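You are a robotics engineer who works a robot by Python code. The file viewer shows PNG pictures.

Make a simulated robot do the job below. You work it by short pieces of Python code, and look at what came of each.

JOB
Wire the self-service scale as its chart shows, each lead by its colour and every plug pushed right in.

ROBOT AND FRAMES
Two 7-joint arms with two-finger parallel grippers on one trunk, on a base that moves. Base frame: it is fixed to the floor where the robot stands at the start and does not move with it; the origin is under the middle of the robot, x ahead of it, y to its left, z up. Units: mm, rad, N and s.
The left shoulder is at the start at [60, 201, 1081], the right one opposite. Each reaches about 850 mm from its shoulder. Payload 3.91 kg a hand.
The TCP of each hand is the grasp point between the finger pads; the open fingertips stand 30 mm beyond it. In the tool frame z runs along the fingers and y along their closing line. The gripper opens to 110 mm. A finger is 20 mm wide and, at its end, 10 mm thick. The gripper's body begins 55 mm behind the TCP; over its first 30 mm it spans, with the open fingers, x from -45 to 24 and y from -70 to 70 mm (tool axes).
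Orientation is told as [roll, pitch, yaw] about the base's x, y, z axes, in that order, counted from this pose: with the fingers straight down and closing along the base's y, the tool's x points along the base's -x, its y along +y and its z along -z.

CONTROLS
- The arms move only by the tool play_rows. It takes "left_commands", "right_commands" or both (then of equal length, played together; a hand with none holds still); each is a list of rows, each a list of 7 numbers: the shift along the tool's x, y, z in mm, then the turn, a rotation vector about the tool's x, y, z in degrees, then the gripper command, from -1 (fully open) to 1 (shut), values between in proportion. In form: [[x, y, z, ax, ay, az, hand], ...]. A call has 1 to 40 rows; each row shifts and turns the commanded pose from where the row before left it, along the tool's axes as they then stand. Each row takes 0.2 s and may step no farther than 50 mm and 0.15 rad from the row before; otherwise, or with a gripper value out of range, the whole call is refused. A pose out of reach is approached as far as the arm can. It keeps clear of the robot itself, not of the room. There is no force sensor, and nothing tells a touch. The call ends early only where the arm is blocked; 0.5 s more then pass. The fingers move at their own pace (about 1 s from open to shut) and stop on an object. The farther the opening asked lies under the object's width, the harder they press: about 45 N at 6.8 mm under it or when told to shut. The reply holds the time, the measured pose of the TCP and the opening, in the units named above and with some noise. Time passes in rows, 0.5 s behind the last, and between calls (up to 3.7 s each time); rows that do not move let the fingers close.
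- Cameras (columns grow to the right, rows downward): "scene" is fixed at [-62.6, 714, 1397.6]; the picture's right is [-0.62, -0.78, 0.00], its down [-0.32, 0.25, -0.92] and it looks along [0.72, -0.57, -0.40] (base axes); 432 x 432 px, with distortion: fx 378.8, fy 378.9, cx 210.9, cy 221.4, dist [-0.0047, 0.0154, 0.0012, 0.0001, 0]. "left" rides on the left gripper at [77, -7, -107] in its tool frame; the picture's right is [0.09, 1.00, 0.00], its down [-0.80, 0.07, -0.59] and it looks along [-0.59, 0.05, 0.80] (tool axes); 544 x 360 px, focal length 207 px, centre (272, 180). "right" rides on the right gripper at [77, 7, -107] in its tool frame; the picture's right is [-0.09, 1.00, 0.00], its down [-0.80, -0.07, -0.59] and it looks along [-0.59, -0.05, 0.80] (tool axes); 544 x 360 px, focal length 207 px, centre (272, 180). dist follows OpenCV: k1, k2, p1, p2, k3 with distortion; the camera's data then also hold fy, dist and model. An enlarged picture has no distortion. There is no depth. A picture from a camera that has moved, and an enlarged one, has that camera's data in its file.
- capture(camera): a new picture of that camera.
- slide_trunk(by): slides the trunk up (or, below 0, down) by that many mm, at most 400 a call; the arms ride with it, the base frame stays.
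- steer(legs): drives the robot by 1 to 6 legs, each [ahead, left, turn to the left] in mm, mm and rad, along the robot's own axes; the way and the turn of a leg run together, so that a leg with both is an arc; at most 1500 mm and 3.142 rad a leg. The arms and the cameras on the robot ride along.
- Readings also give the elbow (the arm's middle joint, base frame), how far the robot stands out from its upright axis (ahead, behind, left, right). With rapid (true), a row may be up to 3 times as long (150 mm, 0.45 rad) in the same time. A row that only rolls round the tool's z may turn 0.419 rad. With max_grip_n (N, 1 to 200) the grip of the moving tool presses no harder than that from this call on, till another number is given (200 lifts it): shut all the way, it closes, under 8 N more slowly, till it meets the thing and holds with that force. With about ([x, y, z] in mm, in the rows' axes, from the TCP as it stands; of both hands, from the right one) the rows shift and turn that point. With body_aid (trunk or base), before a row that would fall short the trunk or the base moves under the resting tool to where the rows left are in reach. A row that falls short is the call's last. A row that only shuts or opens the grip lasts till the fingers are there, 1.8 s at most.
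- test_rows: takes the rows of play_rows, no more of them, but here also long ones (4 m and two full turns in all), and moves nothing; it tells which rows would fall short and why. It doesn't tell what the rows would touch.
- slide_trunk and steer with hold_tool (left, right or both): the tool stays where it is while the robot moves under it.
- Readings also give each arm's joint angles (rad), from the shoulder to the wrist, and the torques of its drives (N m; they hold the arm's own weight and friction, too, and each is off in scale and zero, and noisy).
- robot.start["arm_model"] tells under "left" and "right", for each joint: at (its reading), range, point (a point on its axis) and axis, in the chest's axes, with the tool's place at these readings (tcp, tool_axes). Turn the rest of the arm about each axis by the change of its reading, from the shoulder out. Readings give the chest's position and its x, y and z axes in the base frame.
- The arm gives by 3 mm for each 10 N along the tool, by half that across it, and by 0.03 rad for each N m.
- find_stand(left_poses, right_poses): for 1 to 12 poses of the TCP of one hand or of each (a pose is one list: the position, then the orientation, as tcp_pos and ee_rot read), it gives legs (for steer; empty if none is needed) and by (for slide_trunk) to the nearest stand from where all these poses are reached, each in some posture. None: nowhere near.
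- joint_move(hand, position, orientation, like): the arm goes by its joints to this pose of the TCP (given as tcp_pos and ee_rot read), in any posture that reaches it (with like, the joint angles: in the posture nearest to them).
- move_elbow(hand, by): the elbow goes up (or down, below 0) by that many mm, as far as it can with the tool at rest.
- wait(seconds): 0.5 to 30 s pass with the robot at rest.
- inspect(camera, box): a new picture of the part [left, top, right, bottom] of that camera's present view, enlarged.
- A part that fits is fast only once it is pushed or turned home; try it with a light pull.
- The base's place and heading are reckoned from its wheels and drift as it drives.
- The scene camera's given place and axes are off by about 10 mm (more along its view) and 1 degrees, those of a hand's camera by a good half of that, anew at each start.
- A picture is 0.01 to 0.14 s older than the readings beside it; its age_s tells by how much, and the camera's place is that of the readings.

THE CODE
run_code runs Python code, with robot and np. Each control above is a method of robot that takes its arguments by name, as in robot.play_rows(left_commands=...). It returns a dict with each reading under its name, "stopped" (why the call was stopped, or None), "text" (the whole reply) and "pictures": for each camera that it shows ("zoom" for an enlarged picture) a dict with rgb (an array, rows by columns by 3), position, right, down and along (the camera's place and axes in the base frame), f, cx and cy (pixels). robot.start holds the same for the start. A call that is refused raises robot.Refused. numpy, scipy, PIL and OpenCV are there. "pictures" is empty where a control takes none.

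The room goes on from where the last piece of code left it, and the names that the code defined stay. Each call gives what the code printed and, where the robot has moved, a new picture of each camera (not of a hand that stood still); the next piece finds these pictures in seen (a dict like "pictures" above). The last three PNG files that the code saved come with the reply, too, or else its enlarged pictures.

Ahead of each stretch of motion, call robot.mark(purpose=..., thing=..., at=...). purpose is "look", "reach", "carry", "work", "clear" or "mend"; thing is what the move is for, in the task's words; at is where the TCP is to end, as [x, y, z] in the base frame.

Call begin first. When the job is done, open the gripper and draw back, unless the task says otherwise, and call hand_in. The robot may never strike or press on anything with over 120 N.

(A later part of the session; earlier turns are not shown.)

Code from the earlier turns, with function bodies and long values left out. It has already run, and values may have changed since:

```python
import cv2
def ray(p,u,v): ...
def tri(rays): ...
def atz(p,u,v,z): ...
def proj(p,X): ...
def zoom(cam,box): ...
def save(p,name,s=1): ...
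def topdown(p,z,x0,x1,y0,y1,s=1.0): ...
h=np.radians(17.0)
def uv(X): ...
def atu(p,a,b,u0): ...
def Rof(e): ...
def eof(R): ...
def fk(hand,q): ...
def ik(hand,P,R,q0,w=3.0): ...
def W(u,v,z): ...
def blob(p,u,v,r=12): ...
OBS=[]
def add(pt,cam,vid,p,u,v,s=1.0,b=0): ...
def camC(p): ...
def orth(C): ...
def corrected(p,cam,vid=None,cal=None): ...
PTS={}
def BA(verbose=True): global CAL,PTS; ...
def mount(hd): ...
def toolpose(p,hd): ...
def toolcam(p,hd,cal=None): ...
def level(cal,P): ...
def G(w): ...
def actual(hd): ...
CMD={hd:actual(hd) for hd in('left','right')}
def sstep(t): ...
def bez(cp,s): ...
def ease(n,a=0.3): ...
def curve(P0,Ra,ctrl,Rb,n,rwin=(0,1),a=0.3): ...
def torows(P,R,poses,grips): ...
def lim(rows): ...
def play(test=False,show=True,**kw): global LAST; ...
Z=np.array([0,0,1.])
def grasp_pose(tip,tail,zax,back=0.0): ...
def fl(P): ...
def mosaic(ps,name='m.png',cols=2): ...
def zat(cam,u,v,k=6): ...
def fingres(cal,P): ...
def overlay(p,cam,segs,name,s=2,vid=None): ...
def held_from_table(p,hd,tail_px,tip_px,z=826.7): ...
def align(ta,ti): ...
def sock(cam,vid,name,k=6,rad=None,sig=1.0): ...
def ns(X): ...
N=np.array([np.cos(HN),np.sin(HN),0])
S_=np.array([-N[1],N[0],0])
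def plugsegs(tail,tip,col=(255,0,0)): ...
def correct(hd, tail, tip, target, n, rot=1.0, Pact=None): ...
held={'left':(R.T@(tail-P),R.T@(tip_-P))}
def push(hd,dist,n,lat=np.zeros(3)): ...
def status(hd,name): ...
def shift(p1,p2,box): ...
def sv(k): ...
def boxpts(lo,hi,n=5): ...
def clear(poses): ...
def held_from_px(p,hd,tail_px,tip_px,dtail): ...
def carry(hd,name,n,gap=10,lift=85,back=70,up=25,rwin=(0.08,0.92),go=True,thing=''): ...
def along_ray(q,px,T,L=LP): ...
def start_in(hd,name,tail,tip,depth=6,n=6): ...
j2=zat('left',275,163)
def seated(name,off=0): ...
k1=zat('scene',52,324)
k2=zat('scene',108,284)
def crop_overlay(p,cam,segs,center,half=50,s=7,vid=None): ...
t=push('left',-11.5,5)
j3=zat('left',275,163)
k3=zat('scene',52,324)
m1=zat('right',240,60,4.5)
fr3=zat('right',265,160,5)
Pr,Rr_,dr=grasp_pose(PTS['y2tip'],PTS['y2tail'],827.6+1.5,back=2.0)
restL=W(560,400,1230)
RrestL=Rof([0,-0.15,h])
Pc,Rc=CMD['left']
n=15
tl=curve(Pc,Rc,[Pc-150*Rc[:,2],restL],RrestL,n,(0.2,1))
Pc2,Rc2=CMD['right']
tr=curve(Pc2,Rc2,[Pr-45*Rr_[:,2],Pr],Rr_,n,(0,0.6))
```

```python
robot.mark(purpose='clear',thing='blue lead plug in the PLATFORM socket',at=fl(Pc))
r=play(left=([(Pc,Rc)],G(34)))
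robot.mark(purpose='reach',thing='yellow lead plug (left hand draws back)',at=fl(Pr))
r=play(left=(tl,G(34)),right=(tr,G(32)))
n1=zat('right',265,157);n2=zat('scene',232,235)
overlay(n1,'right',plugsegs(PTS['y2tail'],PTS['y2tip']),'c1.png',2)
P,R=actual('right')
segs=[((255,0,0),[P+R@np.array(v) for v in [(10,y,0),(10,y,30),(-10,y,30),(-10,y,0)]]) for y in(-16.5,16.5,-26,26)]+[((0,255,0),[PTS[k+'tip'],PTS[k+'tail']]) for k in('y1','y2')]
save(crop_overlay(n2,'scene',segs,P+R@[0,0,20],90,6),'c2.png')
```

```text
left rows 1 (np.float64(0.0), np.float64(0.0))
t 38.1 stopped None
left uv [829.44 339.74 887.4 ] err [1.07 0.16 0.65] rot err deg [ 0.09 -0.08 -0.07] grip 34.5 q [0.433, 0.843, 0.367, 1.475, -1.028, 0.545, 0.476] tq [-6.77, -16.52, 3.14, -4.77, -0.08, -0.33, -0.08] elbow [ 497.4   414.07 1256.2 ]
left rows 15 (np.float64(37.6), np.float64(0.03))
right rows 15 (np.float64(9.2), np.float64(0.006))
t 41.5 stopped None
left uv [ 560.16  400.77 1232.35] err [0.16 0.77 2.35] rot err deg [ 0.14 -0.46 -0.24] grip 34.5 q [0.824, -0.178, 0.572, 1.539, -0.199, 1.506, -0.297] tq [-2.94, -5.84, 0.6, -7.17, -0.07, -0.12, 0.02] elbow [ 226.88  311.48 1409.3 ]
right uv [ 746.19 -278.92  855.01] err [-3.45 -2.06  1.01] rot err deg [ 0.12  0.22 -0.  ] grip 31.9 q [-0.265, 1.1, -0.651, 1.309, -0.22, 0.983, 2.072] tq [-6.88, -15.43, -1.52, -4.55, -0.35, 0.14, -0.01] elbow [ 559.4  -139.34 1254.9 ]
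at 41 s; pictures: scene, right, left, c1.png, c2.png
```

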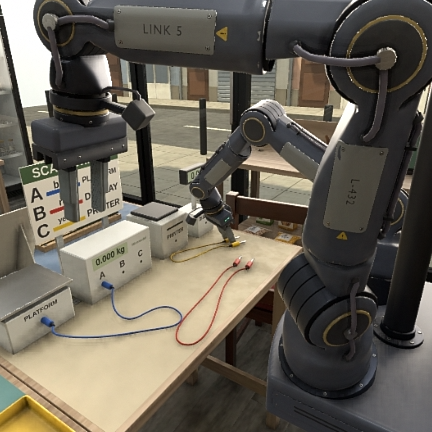

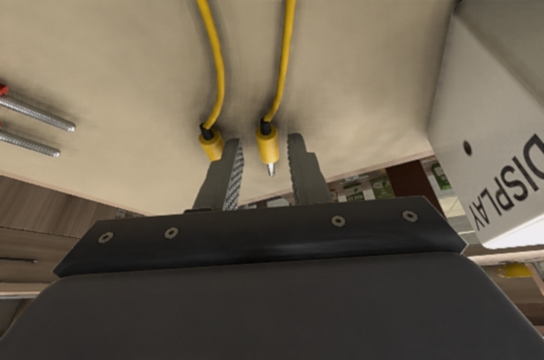

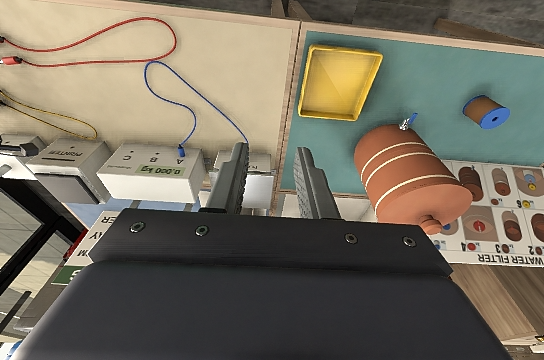

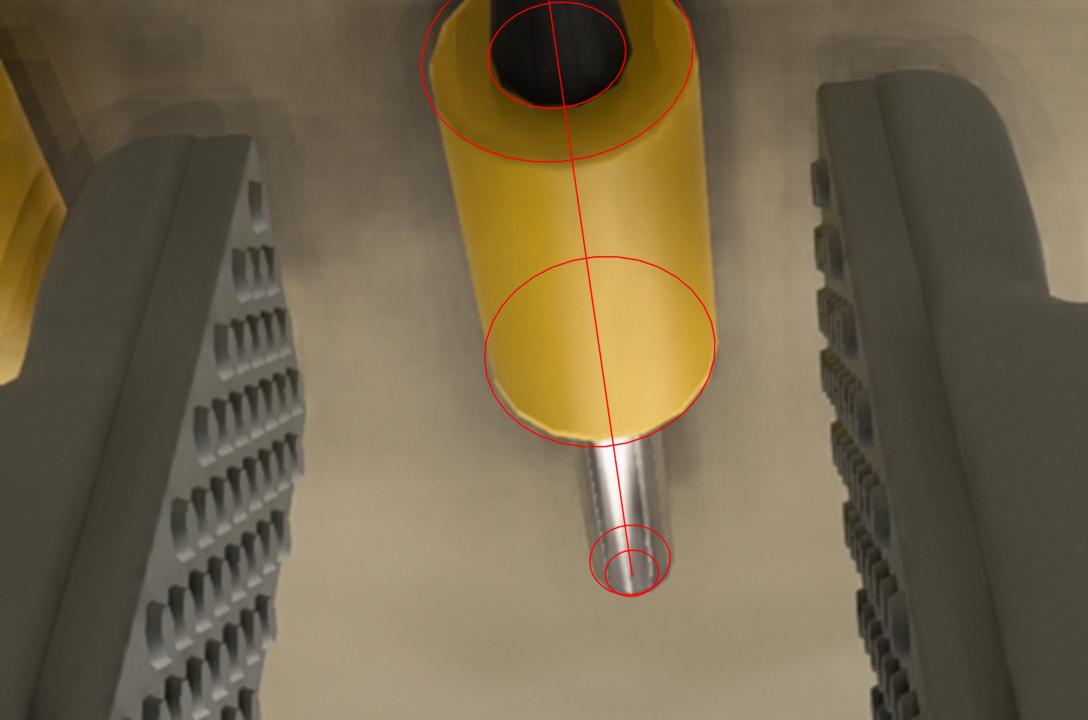

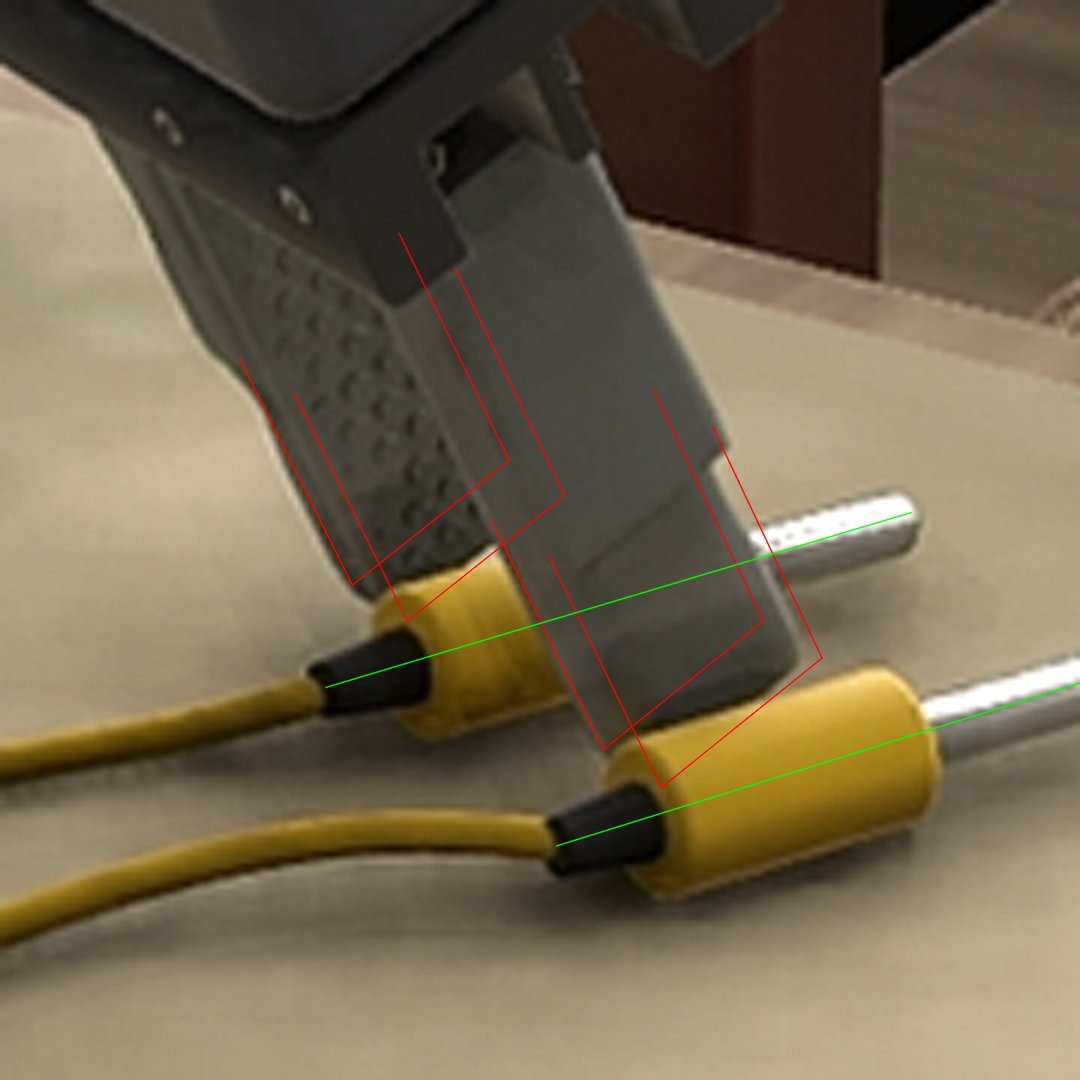

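```python
nD=sock('right','right3','DI',sig=1.5)
n1b=zat('right',266,150)
Pc,Rc=CMD['right'];Pn=Pc-2.8*dr-2.0*Z+2.0*Rc[:,1]
robot.mark(purpose='reach',thing='yellow lead plug',at=fl(Pn))
r=play(right=([((Pc+Pn)/2,Rc),(Pn,Rc),(Pn,Rc)],[G(32),G(28),1.0]))
o1=zat('right',266,152);o2=zat('scene',232,235)
overlay(o1,'right',plugsegs(PTS['y2tail'],PTS['y2tip']),'c1.png',2)
P,R=actual('right')
segs=[((255,0,0),[P+R@np.array(v) for v in [(10,y,0),(10,y,30),(-10,y,30),(-10,y,0)]]) for y in(-7.3,7.3,-16.7,16.7)]+[((0,255,0),[PTS[k+'tip'],PTS[k+'tail']]) for k in('y1','y2')]
save(crop_overlay(o2,'scene',segs,P+R@[0,0,20],90,6),'c2.png')
```

```text
DI pred 273.2 182.4 obs 265.6 187.4 px/mm 12.07
right rows 3 (np.float64(2.0), np.float64(0.0))
t 42.6 stopped None
right uv [ 750.52 -276.81  852.5 ] err [-2.11 -1.64  0.5 ] rot err deg [0.04 0.28 0.03] grip 13.0 q [-0.264, 1.11, -0.649, 1.292, -0.216, 0.993, 2.073] tq [-6.69, -15.05, -1.65, -4.39, -0.4, 0.24, 0.02] elbow [ 562.57 -144.39 1247.9 ]
at 43 s; pictures: scene, right, c1.png, c2.png
```

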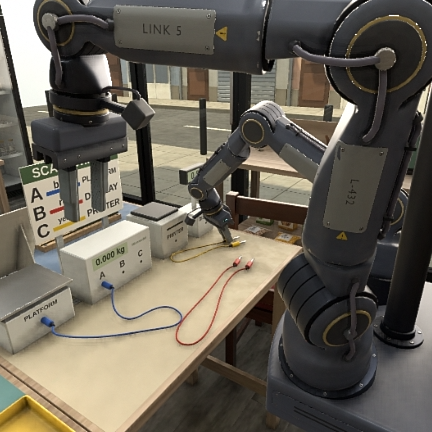

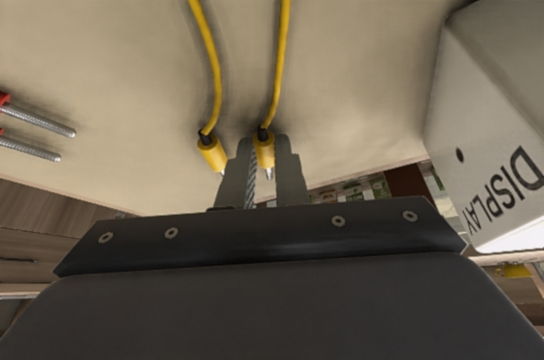

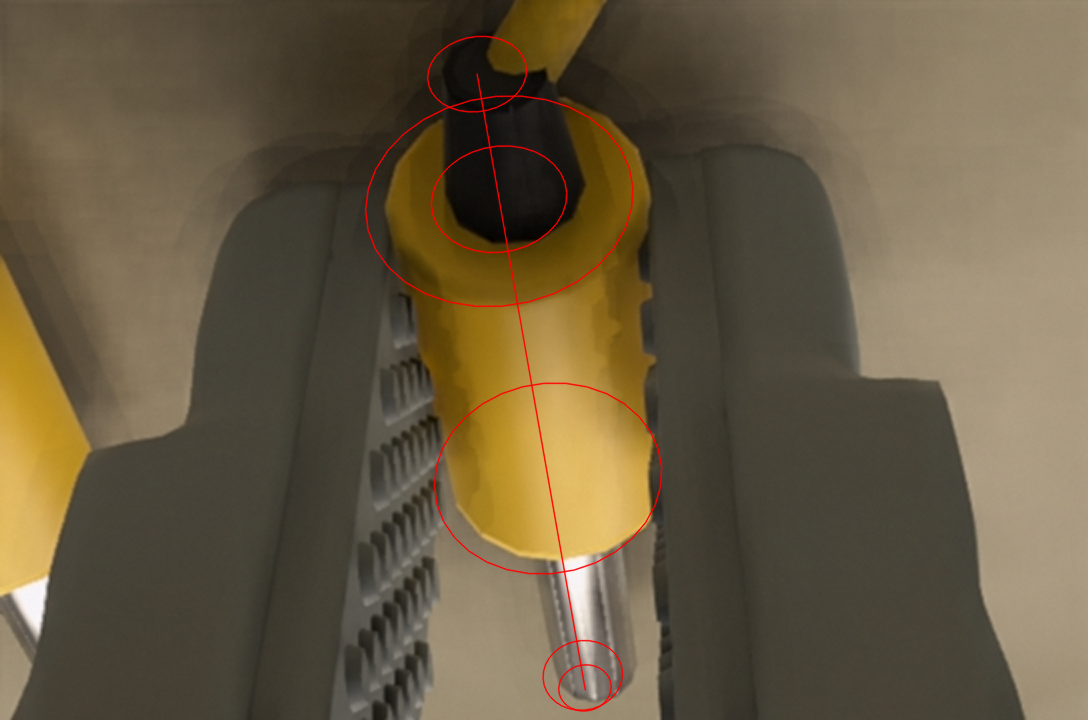

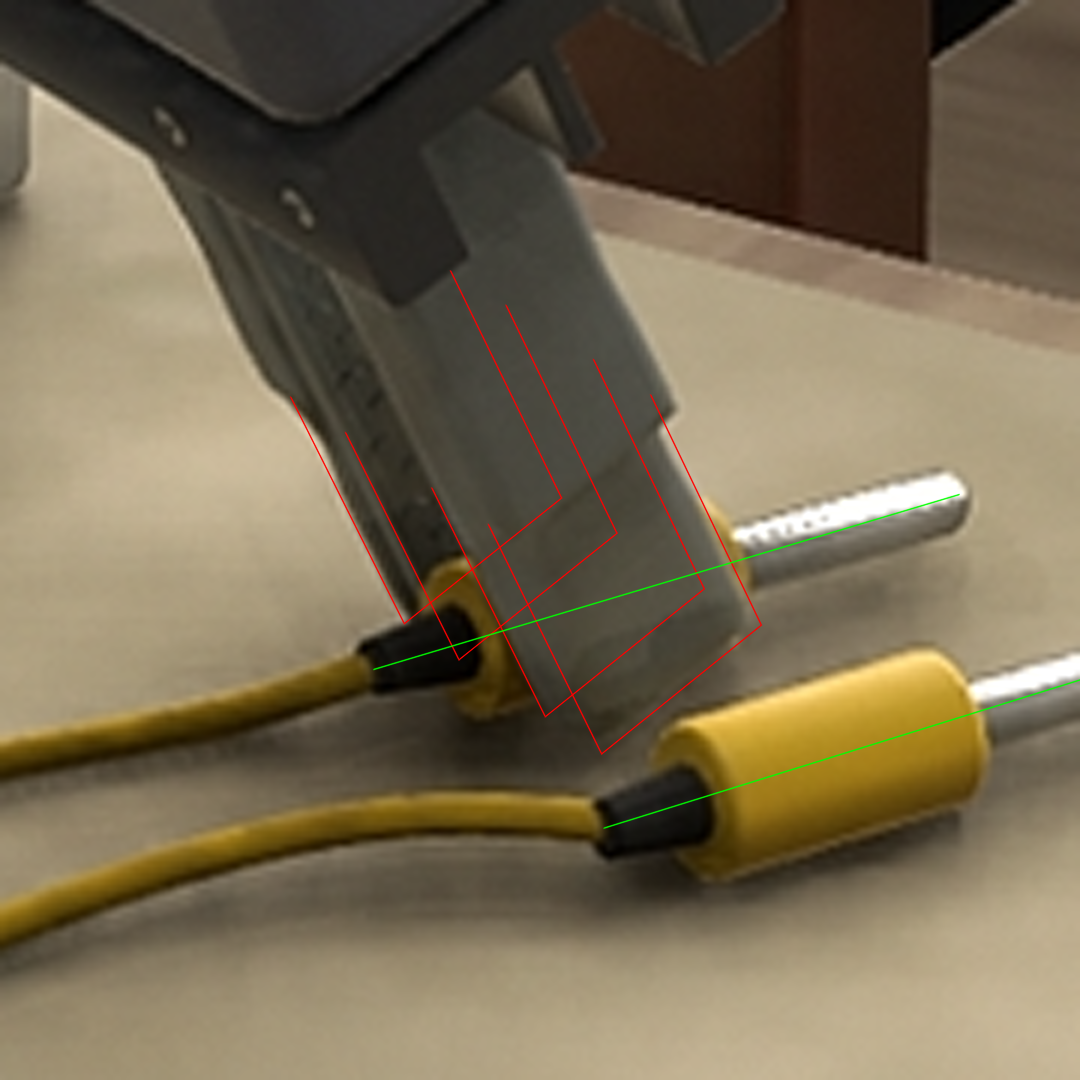

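```python
ta,ti=held_from_table(o1,'right',(248,35),(298,341),827.5);print(ta,ti)
dTR=np.linalg.norm(ta-toolcam(o1,'right')['position'])
held['right']=held_from_px(o1,'right',(248,35),(298,341),dTR);print(dTR,held['right'])
t=carry('right','C',24,gap=12,lift=110,back=110,up=35,rwin=(0.08,0.85),go=False)
for p_,r_ in t[::3]: print(uv(p_),uv(p_+r_@held['right'][1]),np.degrees(eof(r_)[2]))
```

```text
len 67.01536157458199 tail [ 755.63 -266.51  827.5 ] tip [ 727.24 -327.22  827.5 ]
[21.    0.41 17.77] [-39.7    0.25  46.17]
133.36836113179095 (array([21.  ,  0.41, 17.77]), array([-39.82,   0.24,  46.34]))
target [783.79  31.58 886.91] [  0.   -25.17  16.65]
{'main': 45.7, 'plat': 180.1, 'pan': 166.7, 'pr': 7.2, 'di': 11.4, 'head': 34.5, 'chart': 148.3} max tip n -11.87141896728076
every row is in reach (np.float64(19.7), np.float64(0.138))
[ 752.62 -275.12  854.14] [ 729.35 -325.7   828.97] -97.96033782190031
[ 750.29 -265.68  882.18] [ 727.98 -316.7   857.01] -96.86847683279503
[ 740.83 -221.88  911.11] [ 739.07 -277.55  885.97] -75.06479502625267
[ 731.39 -164.84  922.32] [ 752.22 -216.51  897.21] -51.29485586610406
[ 725.92 -106.13  923.3 ] [ 765.81 -145.03  898.23] -27.52491670595545
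[727.58 -47.56 917.03] [779.79 -67.08 891.99] -3.7549775458068275
[744.89   4.86 903.31] [800.64   4.76 878.3 ] 16.645193626130006
[776.02  24.24 889.59] [831.77  24.13 864.57] 16.645193626130006
at 43 s; pictures: scene
```

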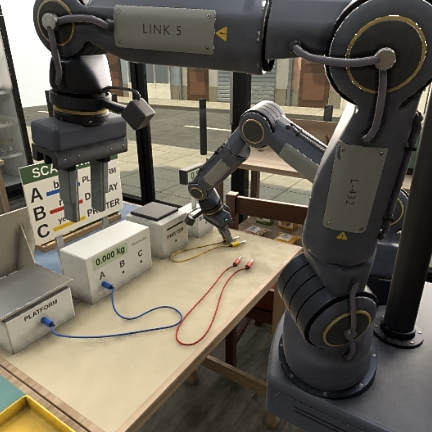

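```python
robot.mark(purpose='carry',thing='yellow lead plug to socket C',at=fl(t[-1][0]))
r=play(right=(t,1.0));status('right','C')
p1=zat('right',266,152);p2=zat('right',268,170);p3=zat('scene',150,266)
save(p1,'c1.png',2);save(p2,'c2.png',2);save(p3,'c3.png',3)
```

```text
right rows 24 (np.float64(19.7), np.float64(0.138))
t 47.7 stopped None
right uv [783.44  23.11 888.3 ] err [-0.59 -1.63  1.38] rot err deg [ 0.04  0.27 -0.15] grip 13.0 q [-0.532, 0.997, -0.216, 1.548, -0.766, 0.443, 1.049] tq [-6.27, -13.93, 0.77, -4.56, -0.3, -0.37, 0.04] elbow [ 514.3   -92.93 1304.  ]
tip [-12.69  -1.76   1.12]
at 48 s; pictures: scene, right, c1.png, c2.png, c3.png
```

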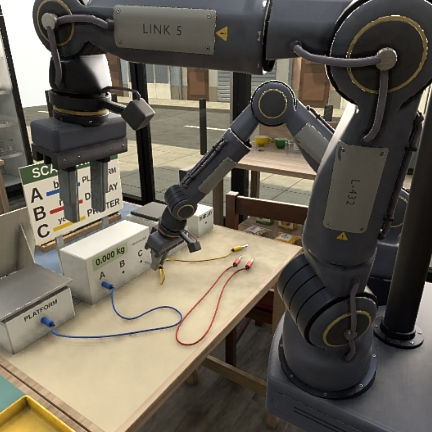

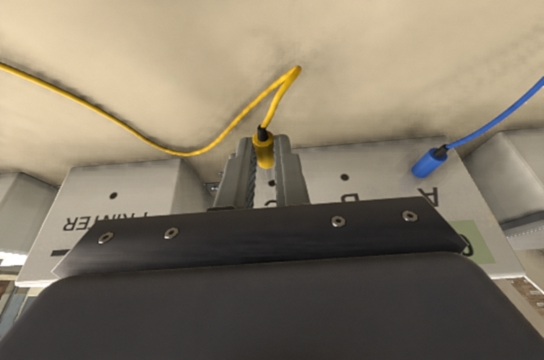

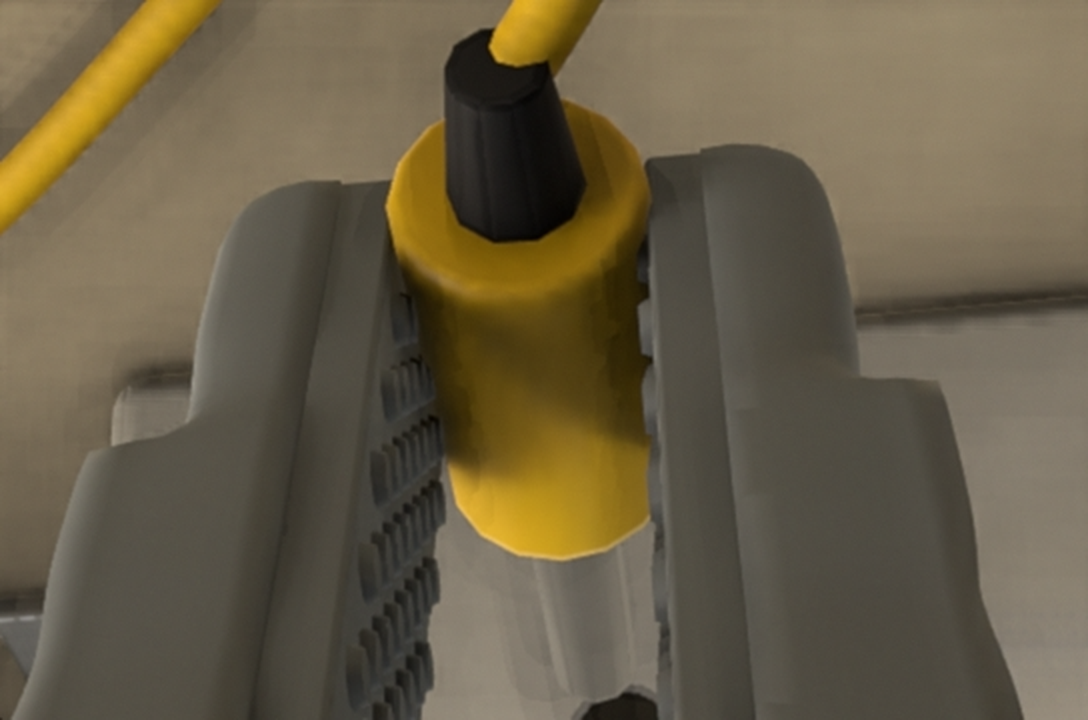

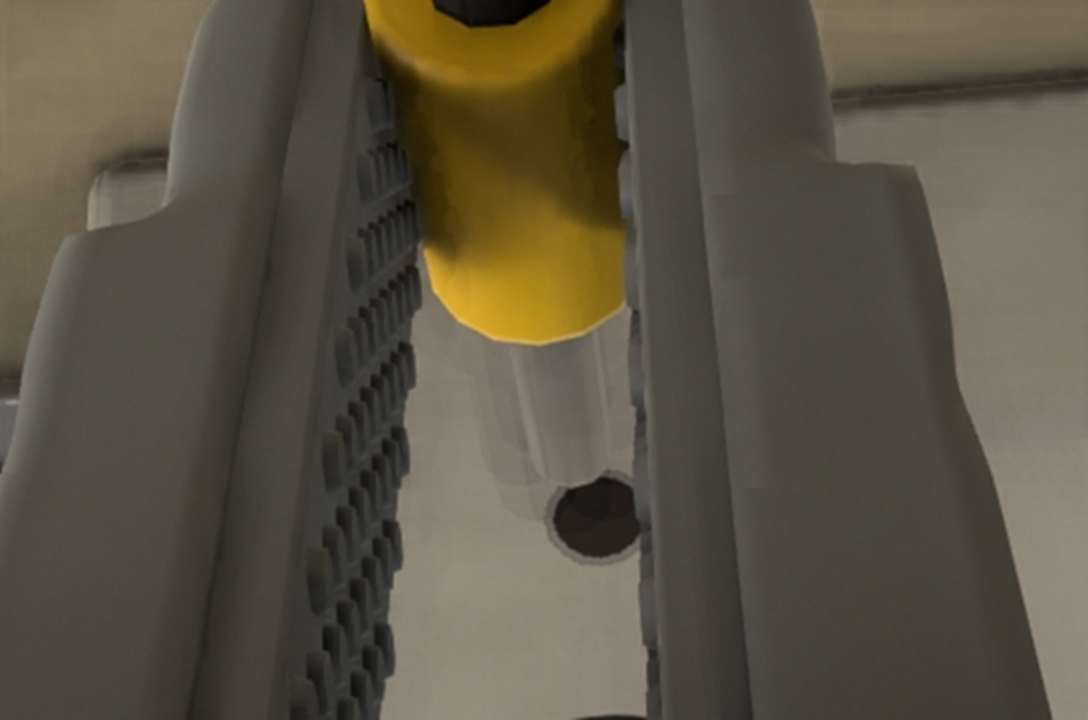

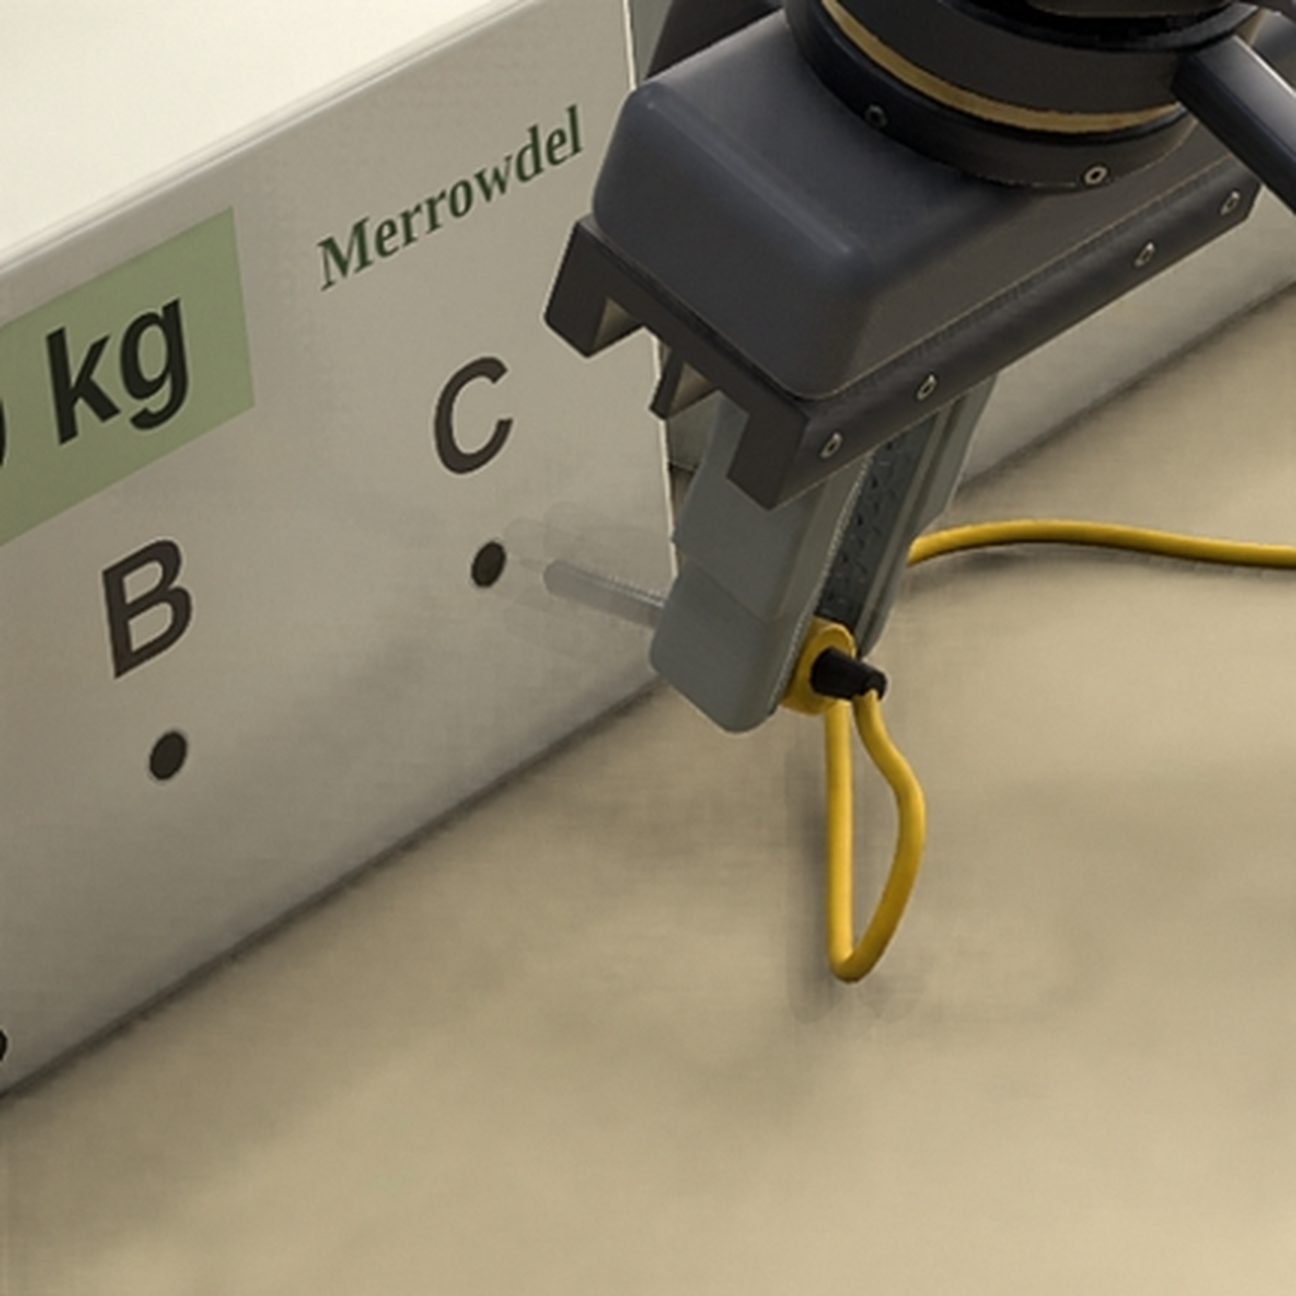

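```python
sock('right','right4','B');sock('right','right4','PR')
OBS.append(('C','right','right4',p2,599/2-.25,517/2-.25,1.5))
s=BA(False);print(CAL['right'][:3],np.degrees(CAL['right'][3:]),CAL['right4'],{k:ns(PTS[k]) for k in('PLAT','A','B','C','PR','DI')})
def measure(hd,name,ph,vid,tail_h,tip_h,ps,tail_s,tip_s=None):
    qs=corrected(ps,'scene');qh=corrected(ph,hd,vid)
    tail,e=tri([ray(qs,*tail_s),ray(qh,*tail_h)]);print('tail',ns(tail-PTS[name]),np.round(e,2),'dist',np.linalg.norm(tail-qh['position']))
    tip=along_ray(qh,tip_h,tail);print('tip by length',ns(tip-PTS[name]))
    if tip_s is not None:
        t2,e=tri([ray(qs,*tip_s),ray(qh,*tip_h)]);print('tip tri',ns(t2-PTS[name]),np.round(e,2));tip=(tip+t2)/2
    overlay(ph,hd,plugsegs(tail,tip),'c1.png',2,vid)
    th=np.linspace(0,6.3,30);ring=[((0,255,0),[PTS[name]+4*(np.cos(a)*S_+np.sin(a)*Z) for a in th])]
    save(crop_overlay(ps,'scene',plugsegs(tail,tip)[:-1]+ring,PTS[name]-40*N,80,7),'c2.png')
    return tail,tip
tail,tip=measure('right','C',p1,'right4',(247.5,34),(298,341),p3,(874/3-.33,685/3-.33),(549/3-.33,575/3-.33))
```

```text
B pred 274.0 181.8 obs 267.1 175.8 px/mm 6.28
PR pred 277.8 185.0 obs 283.2 178.2 px/mm 6.02
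[3.44 3.83 4.38] [-0.14  0.77  0.46] [ 0.05  0.33 -0.23 -0.   -0.    0.  ] {'PLAT': array([851.61, 347.05, 861.68]), 'A': array([851.9, 171.8, 861.5]), 'B': array([851.95, 101.63, 861.49]), 'C': array([851.9 ,  31.68, 861.52]), 'PR': array([ 852.22, -128.31,  861.41]), 'DI': array([ 851.55, -297.76,  862.02])}
tail [-80.16  -1.04   2.29] [0.1 0.1] dist 134.0989854268413
tip by length [-12.96  -1.23   2.31]
tip tri [-11.98  -1.22   1.38] [0.35 0.35]
at 48 s; pictures: c1.png, c2.png
```

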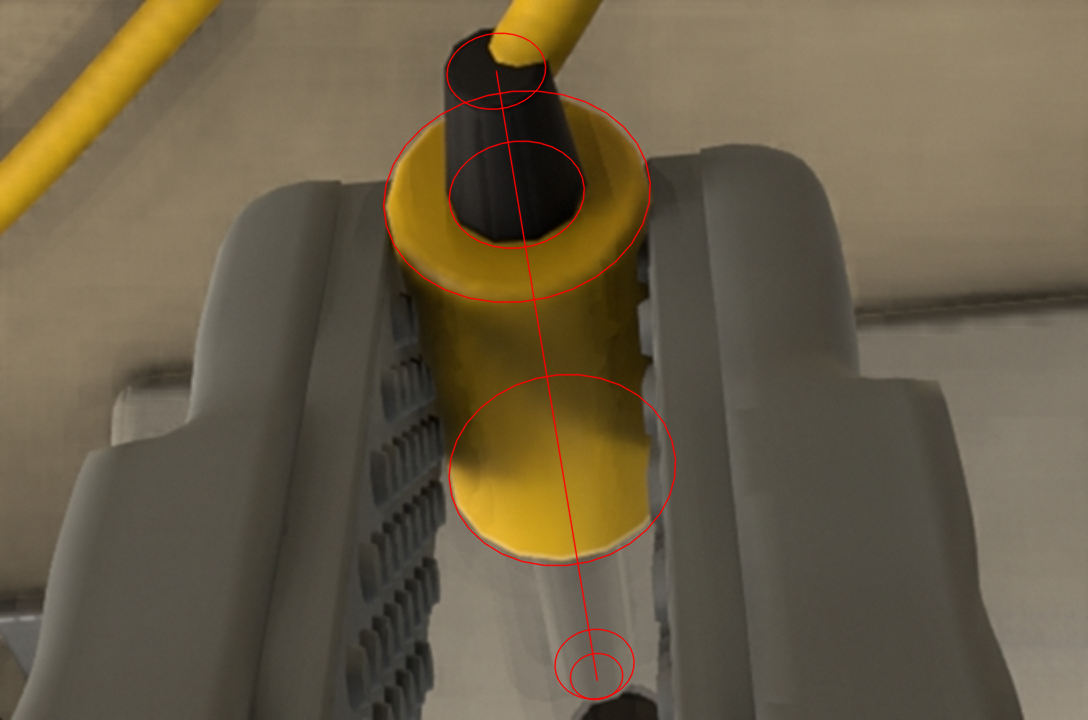

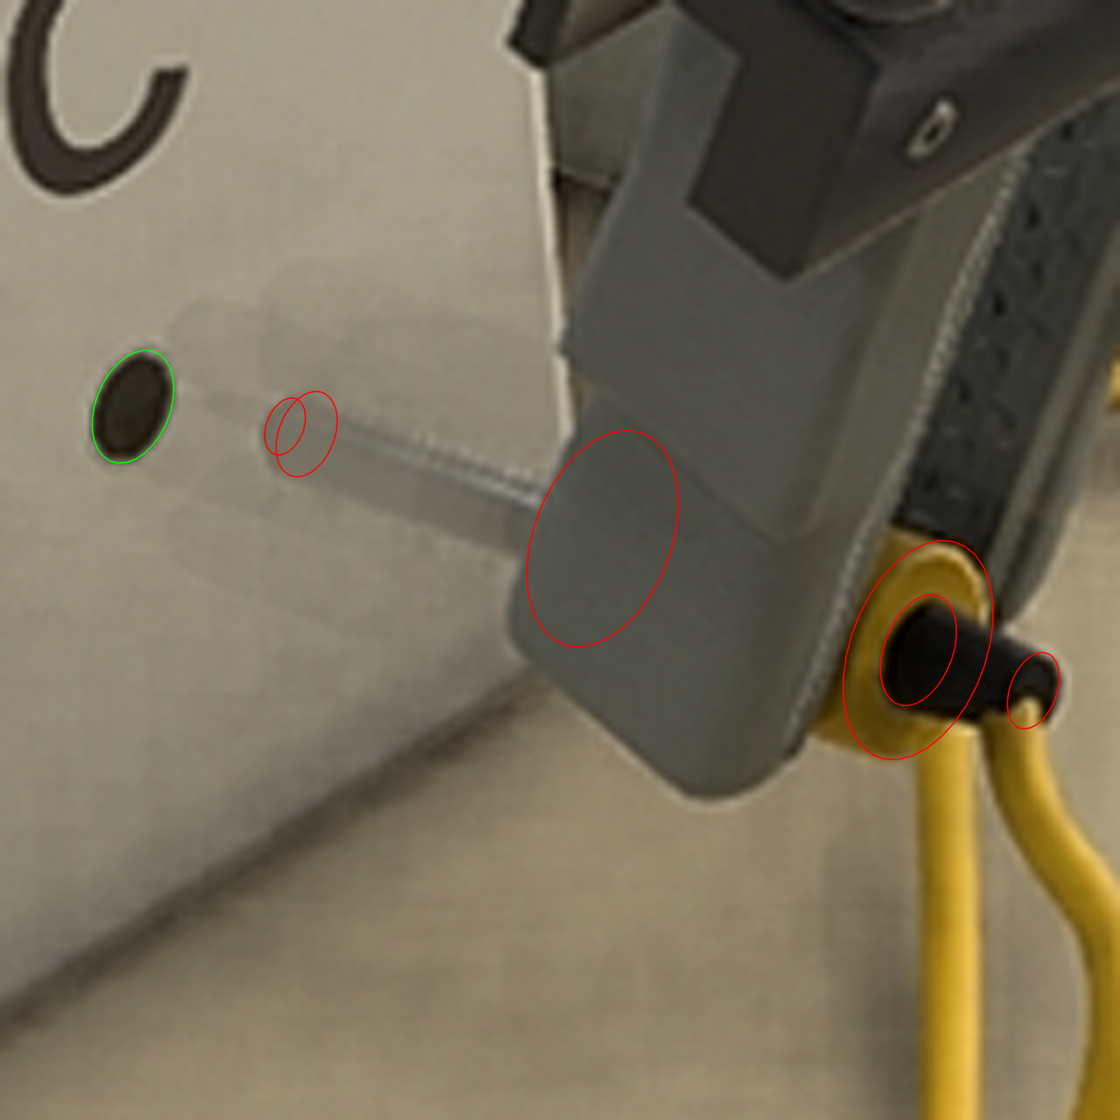

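```python
t=start_in('right','C',tail,tip-0.15*Z)
robot.mark(purpose='work',thing='yellow lead plug into socket C',at=fl(t[-1][0]))
r=play(right=(t,1.0));x=status('right','C')
p4=zat('right',266,152);save(p4,'c1.png',2)
```

```text
lat [-0.    1.07 -2.19] fwd 18.25529435405122 rot 0.5252345282561978
right rows 6 (np.float64(4.0), np.float64(0.005))
t 49.3 stopped None
right uv [802.31  24.97 886.23] err [ 0.01 -0.68  1.51] rot err deg [-0.05 -0.18 -0.21] grip 13.0 q [-0.506, 1.031, -0.206, 1.48, -0.763, 0.454, 1.018] tq [-5.53, -13.59, 1.51, -4.82, -0.06, -0.36, -0.03] elbow [ 523.28  -91.28 1289.7 ]
tip [6.79 0.85 0.57]
at 49 s; pictures: scene, right, c1.png
```

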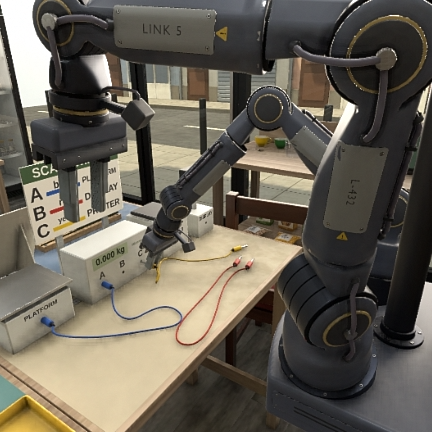

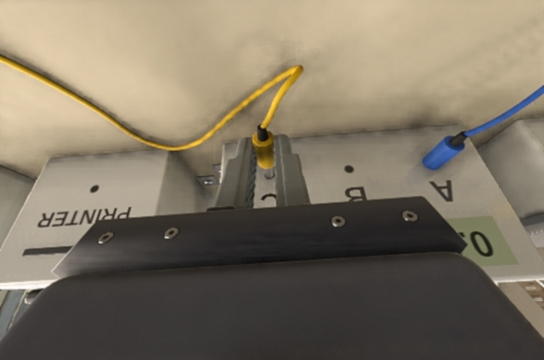

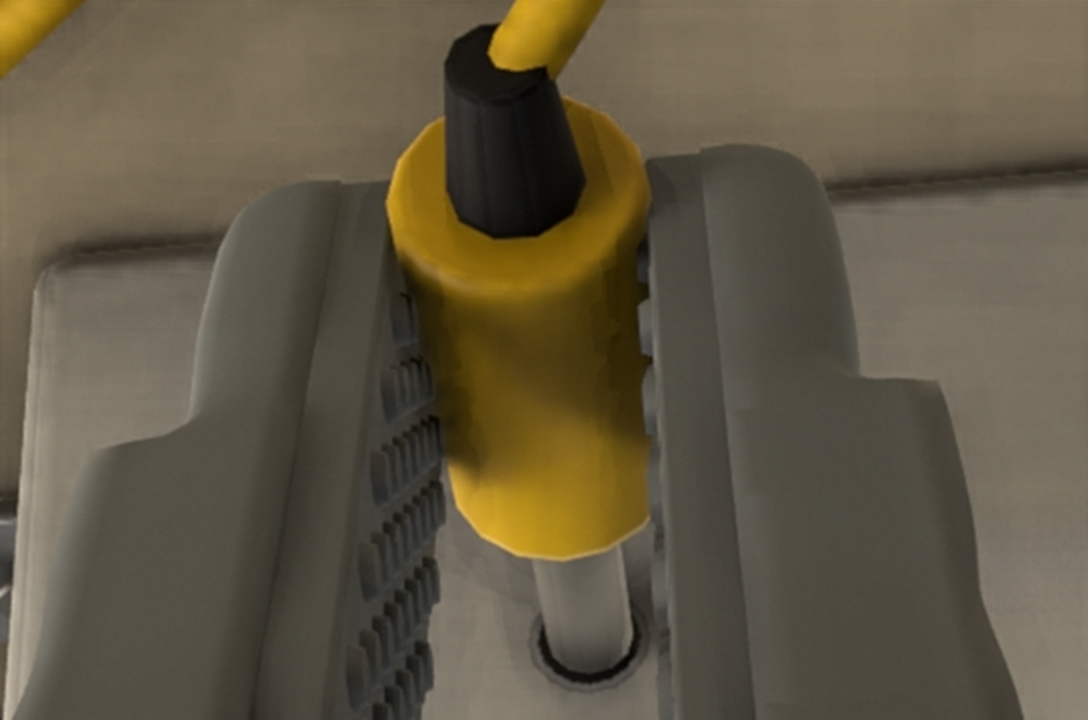

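```python
t=push('right',30.4-6.2+7.5,9,0.2*Z)
robot.mark(purpose='work',thing='yellow lead plug: press home in socket C',at=fl(t[-1][0]))
r=play(right=(t,1.0));x=status('right','C')
p5=zat('right',266,160);p6=zat('scene',145,266);save(p5,'c1.png',2)
save(crop_overlay(p6,'scene',seated('C'),PTS['C']-20*N,60,6),'c2.png')
```

```text
right rows 9 (np.float64(4.5), np.float64(0.0))
t 51.5 stopped None
right uv [826.39  24.78 886.46] err [-7.6  -0.59  1.54] rot err deg [-0.18  0.95 -0.33] grip 12.9 q [-0.436, 1.075, -0.138, 1.349, -0.721, 0.545, 0.916] tq [-4.25, -16.19, -0.73, -10.62, -1.49, -3.06, -0.05] elbow [ 538.55 -102.22 1278.3 ]
tip [30.38  0.7  -0.32]
at 52 s; pictures: scene, right, c1.png, c2.png
```

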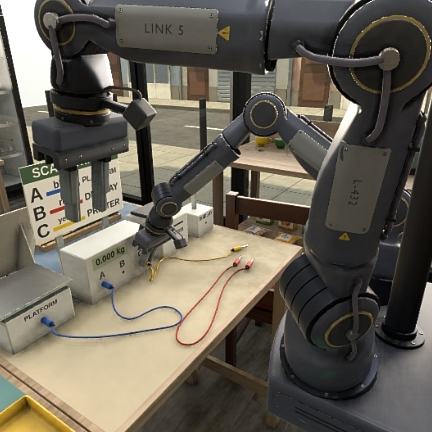

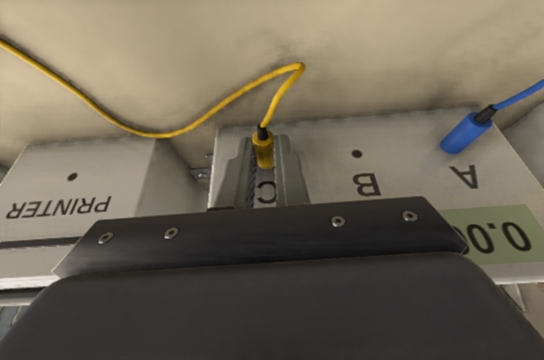

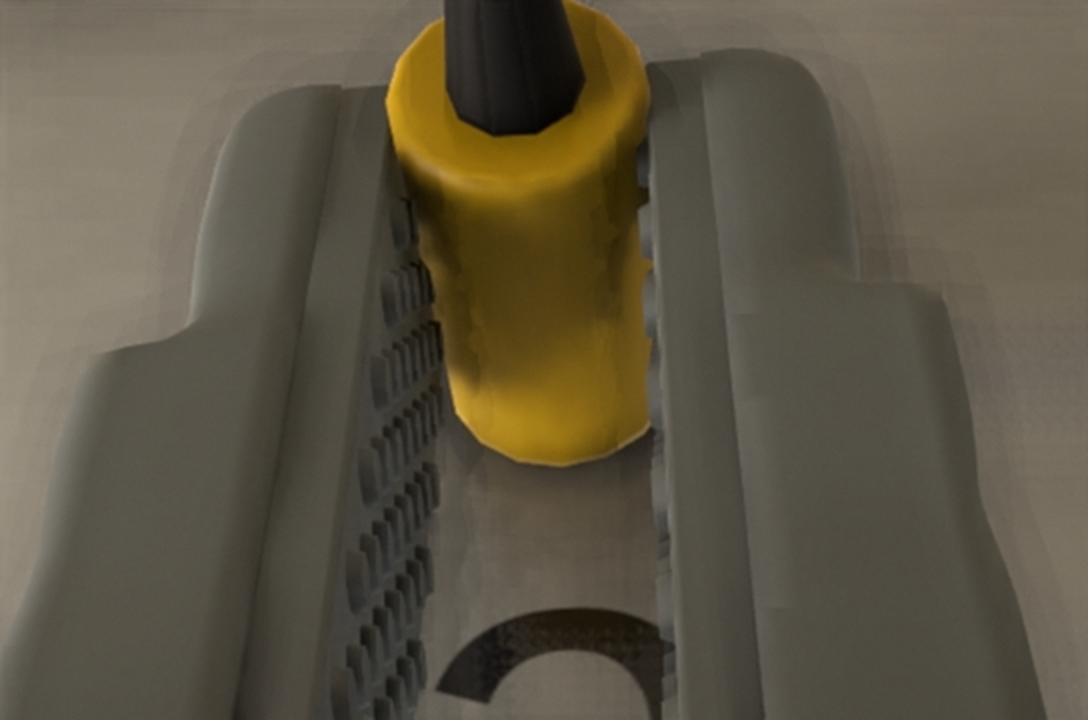

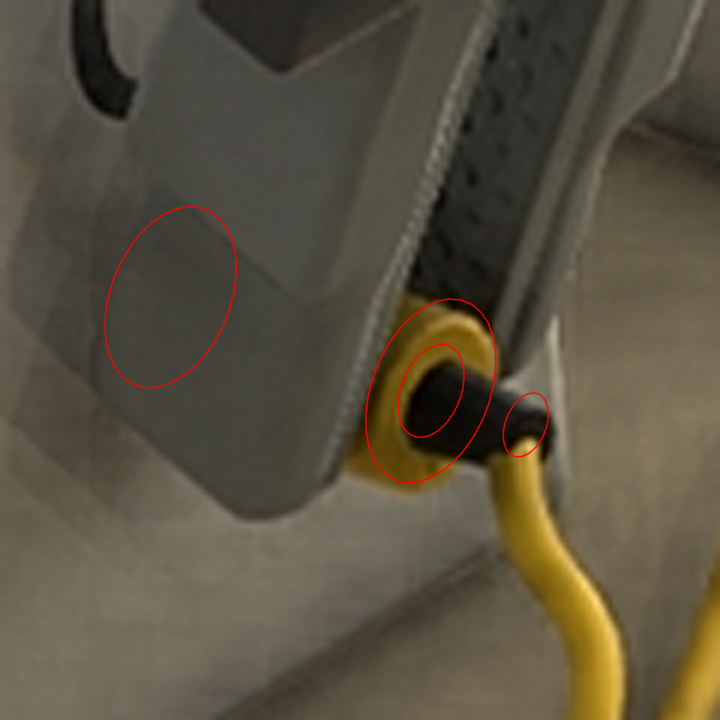

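```python
t=push('right',-11.5,5)
robot.mark(purpose='work',thing='yellow lead plug: light pull check at socket C',at=fl(t[-1][0]))
r=play(right=(t,1.0));x=status('right','C')
p7=zat('right',266,160);p8=zat('scene',145,266)
print(shift(p5,p7,(215,295,320,355)))
save(np.hstack([crop_overlay(p6,'scene',seated('C'),PTS['C']-20*N,50,6),crop_overlay(p8,'scene',seated('C'),PTS['C']-20*N,50,6)]),'c1.png')
p9=zat('scene',232,250);save(crop_overlay(p9,'scene',plugsegs(PTS['y1tail'],PTS['y1tip']),PTS['y1tail']+20*dr,110,5),'c2.png')
p10=zat('left',30,110,4.5);save(p10,'c3.png',1.5)
```

```text
right rows 5 (np.float64(2.9), np.float64(0.0))
t 52.6 stopped None
right uv [824.69  24.56 886.08] err [ 2.2  -0.91  1.16] rot err deg [ 0.13 -0.12 -0.32] grip 13.0 q [-0.445, 1.061, -0.147, 1.384, -0.77, 0.51, 0.972] tq [-7.59, -13.89, 2.57, -2.67, 0.34, 0.17, 0.01] elbow [ 535.84 -100.45 1278.9 ]
tip [29.15  0.62  0.36]
(1, 0, 0.996)
at 53 s; pictures: scene, c1.png, c2.png, c3.png
```

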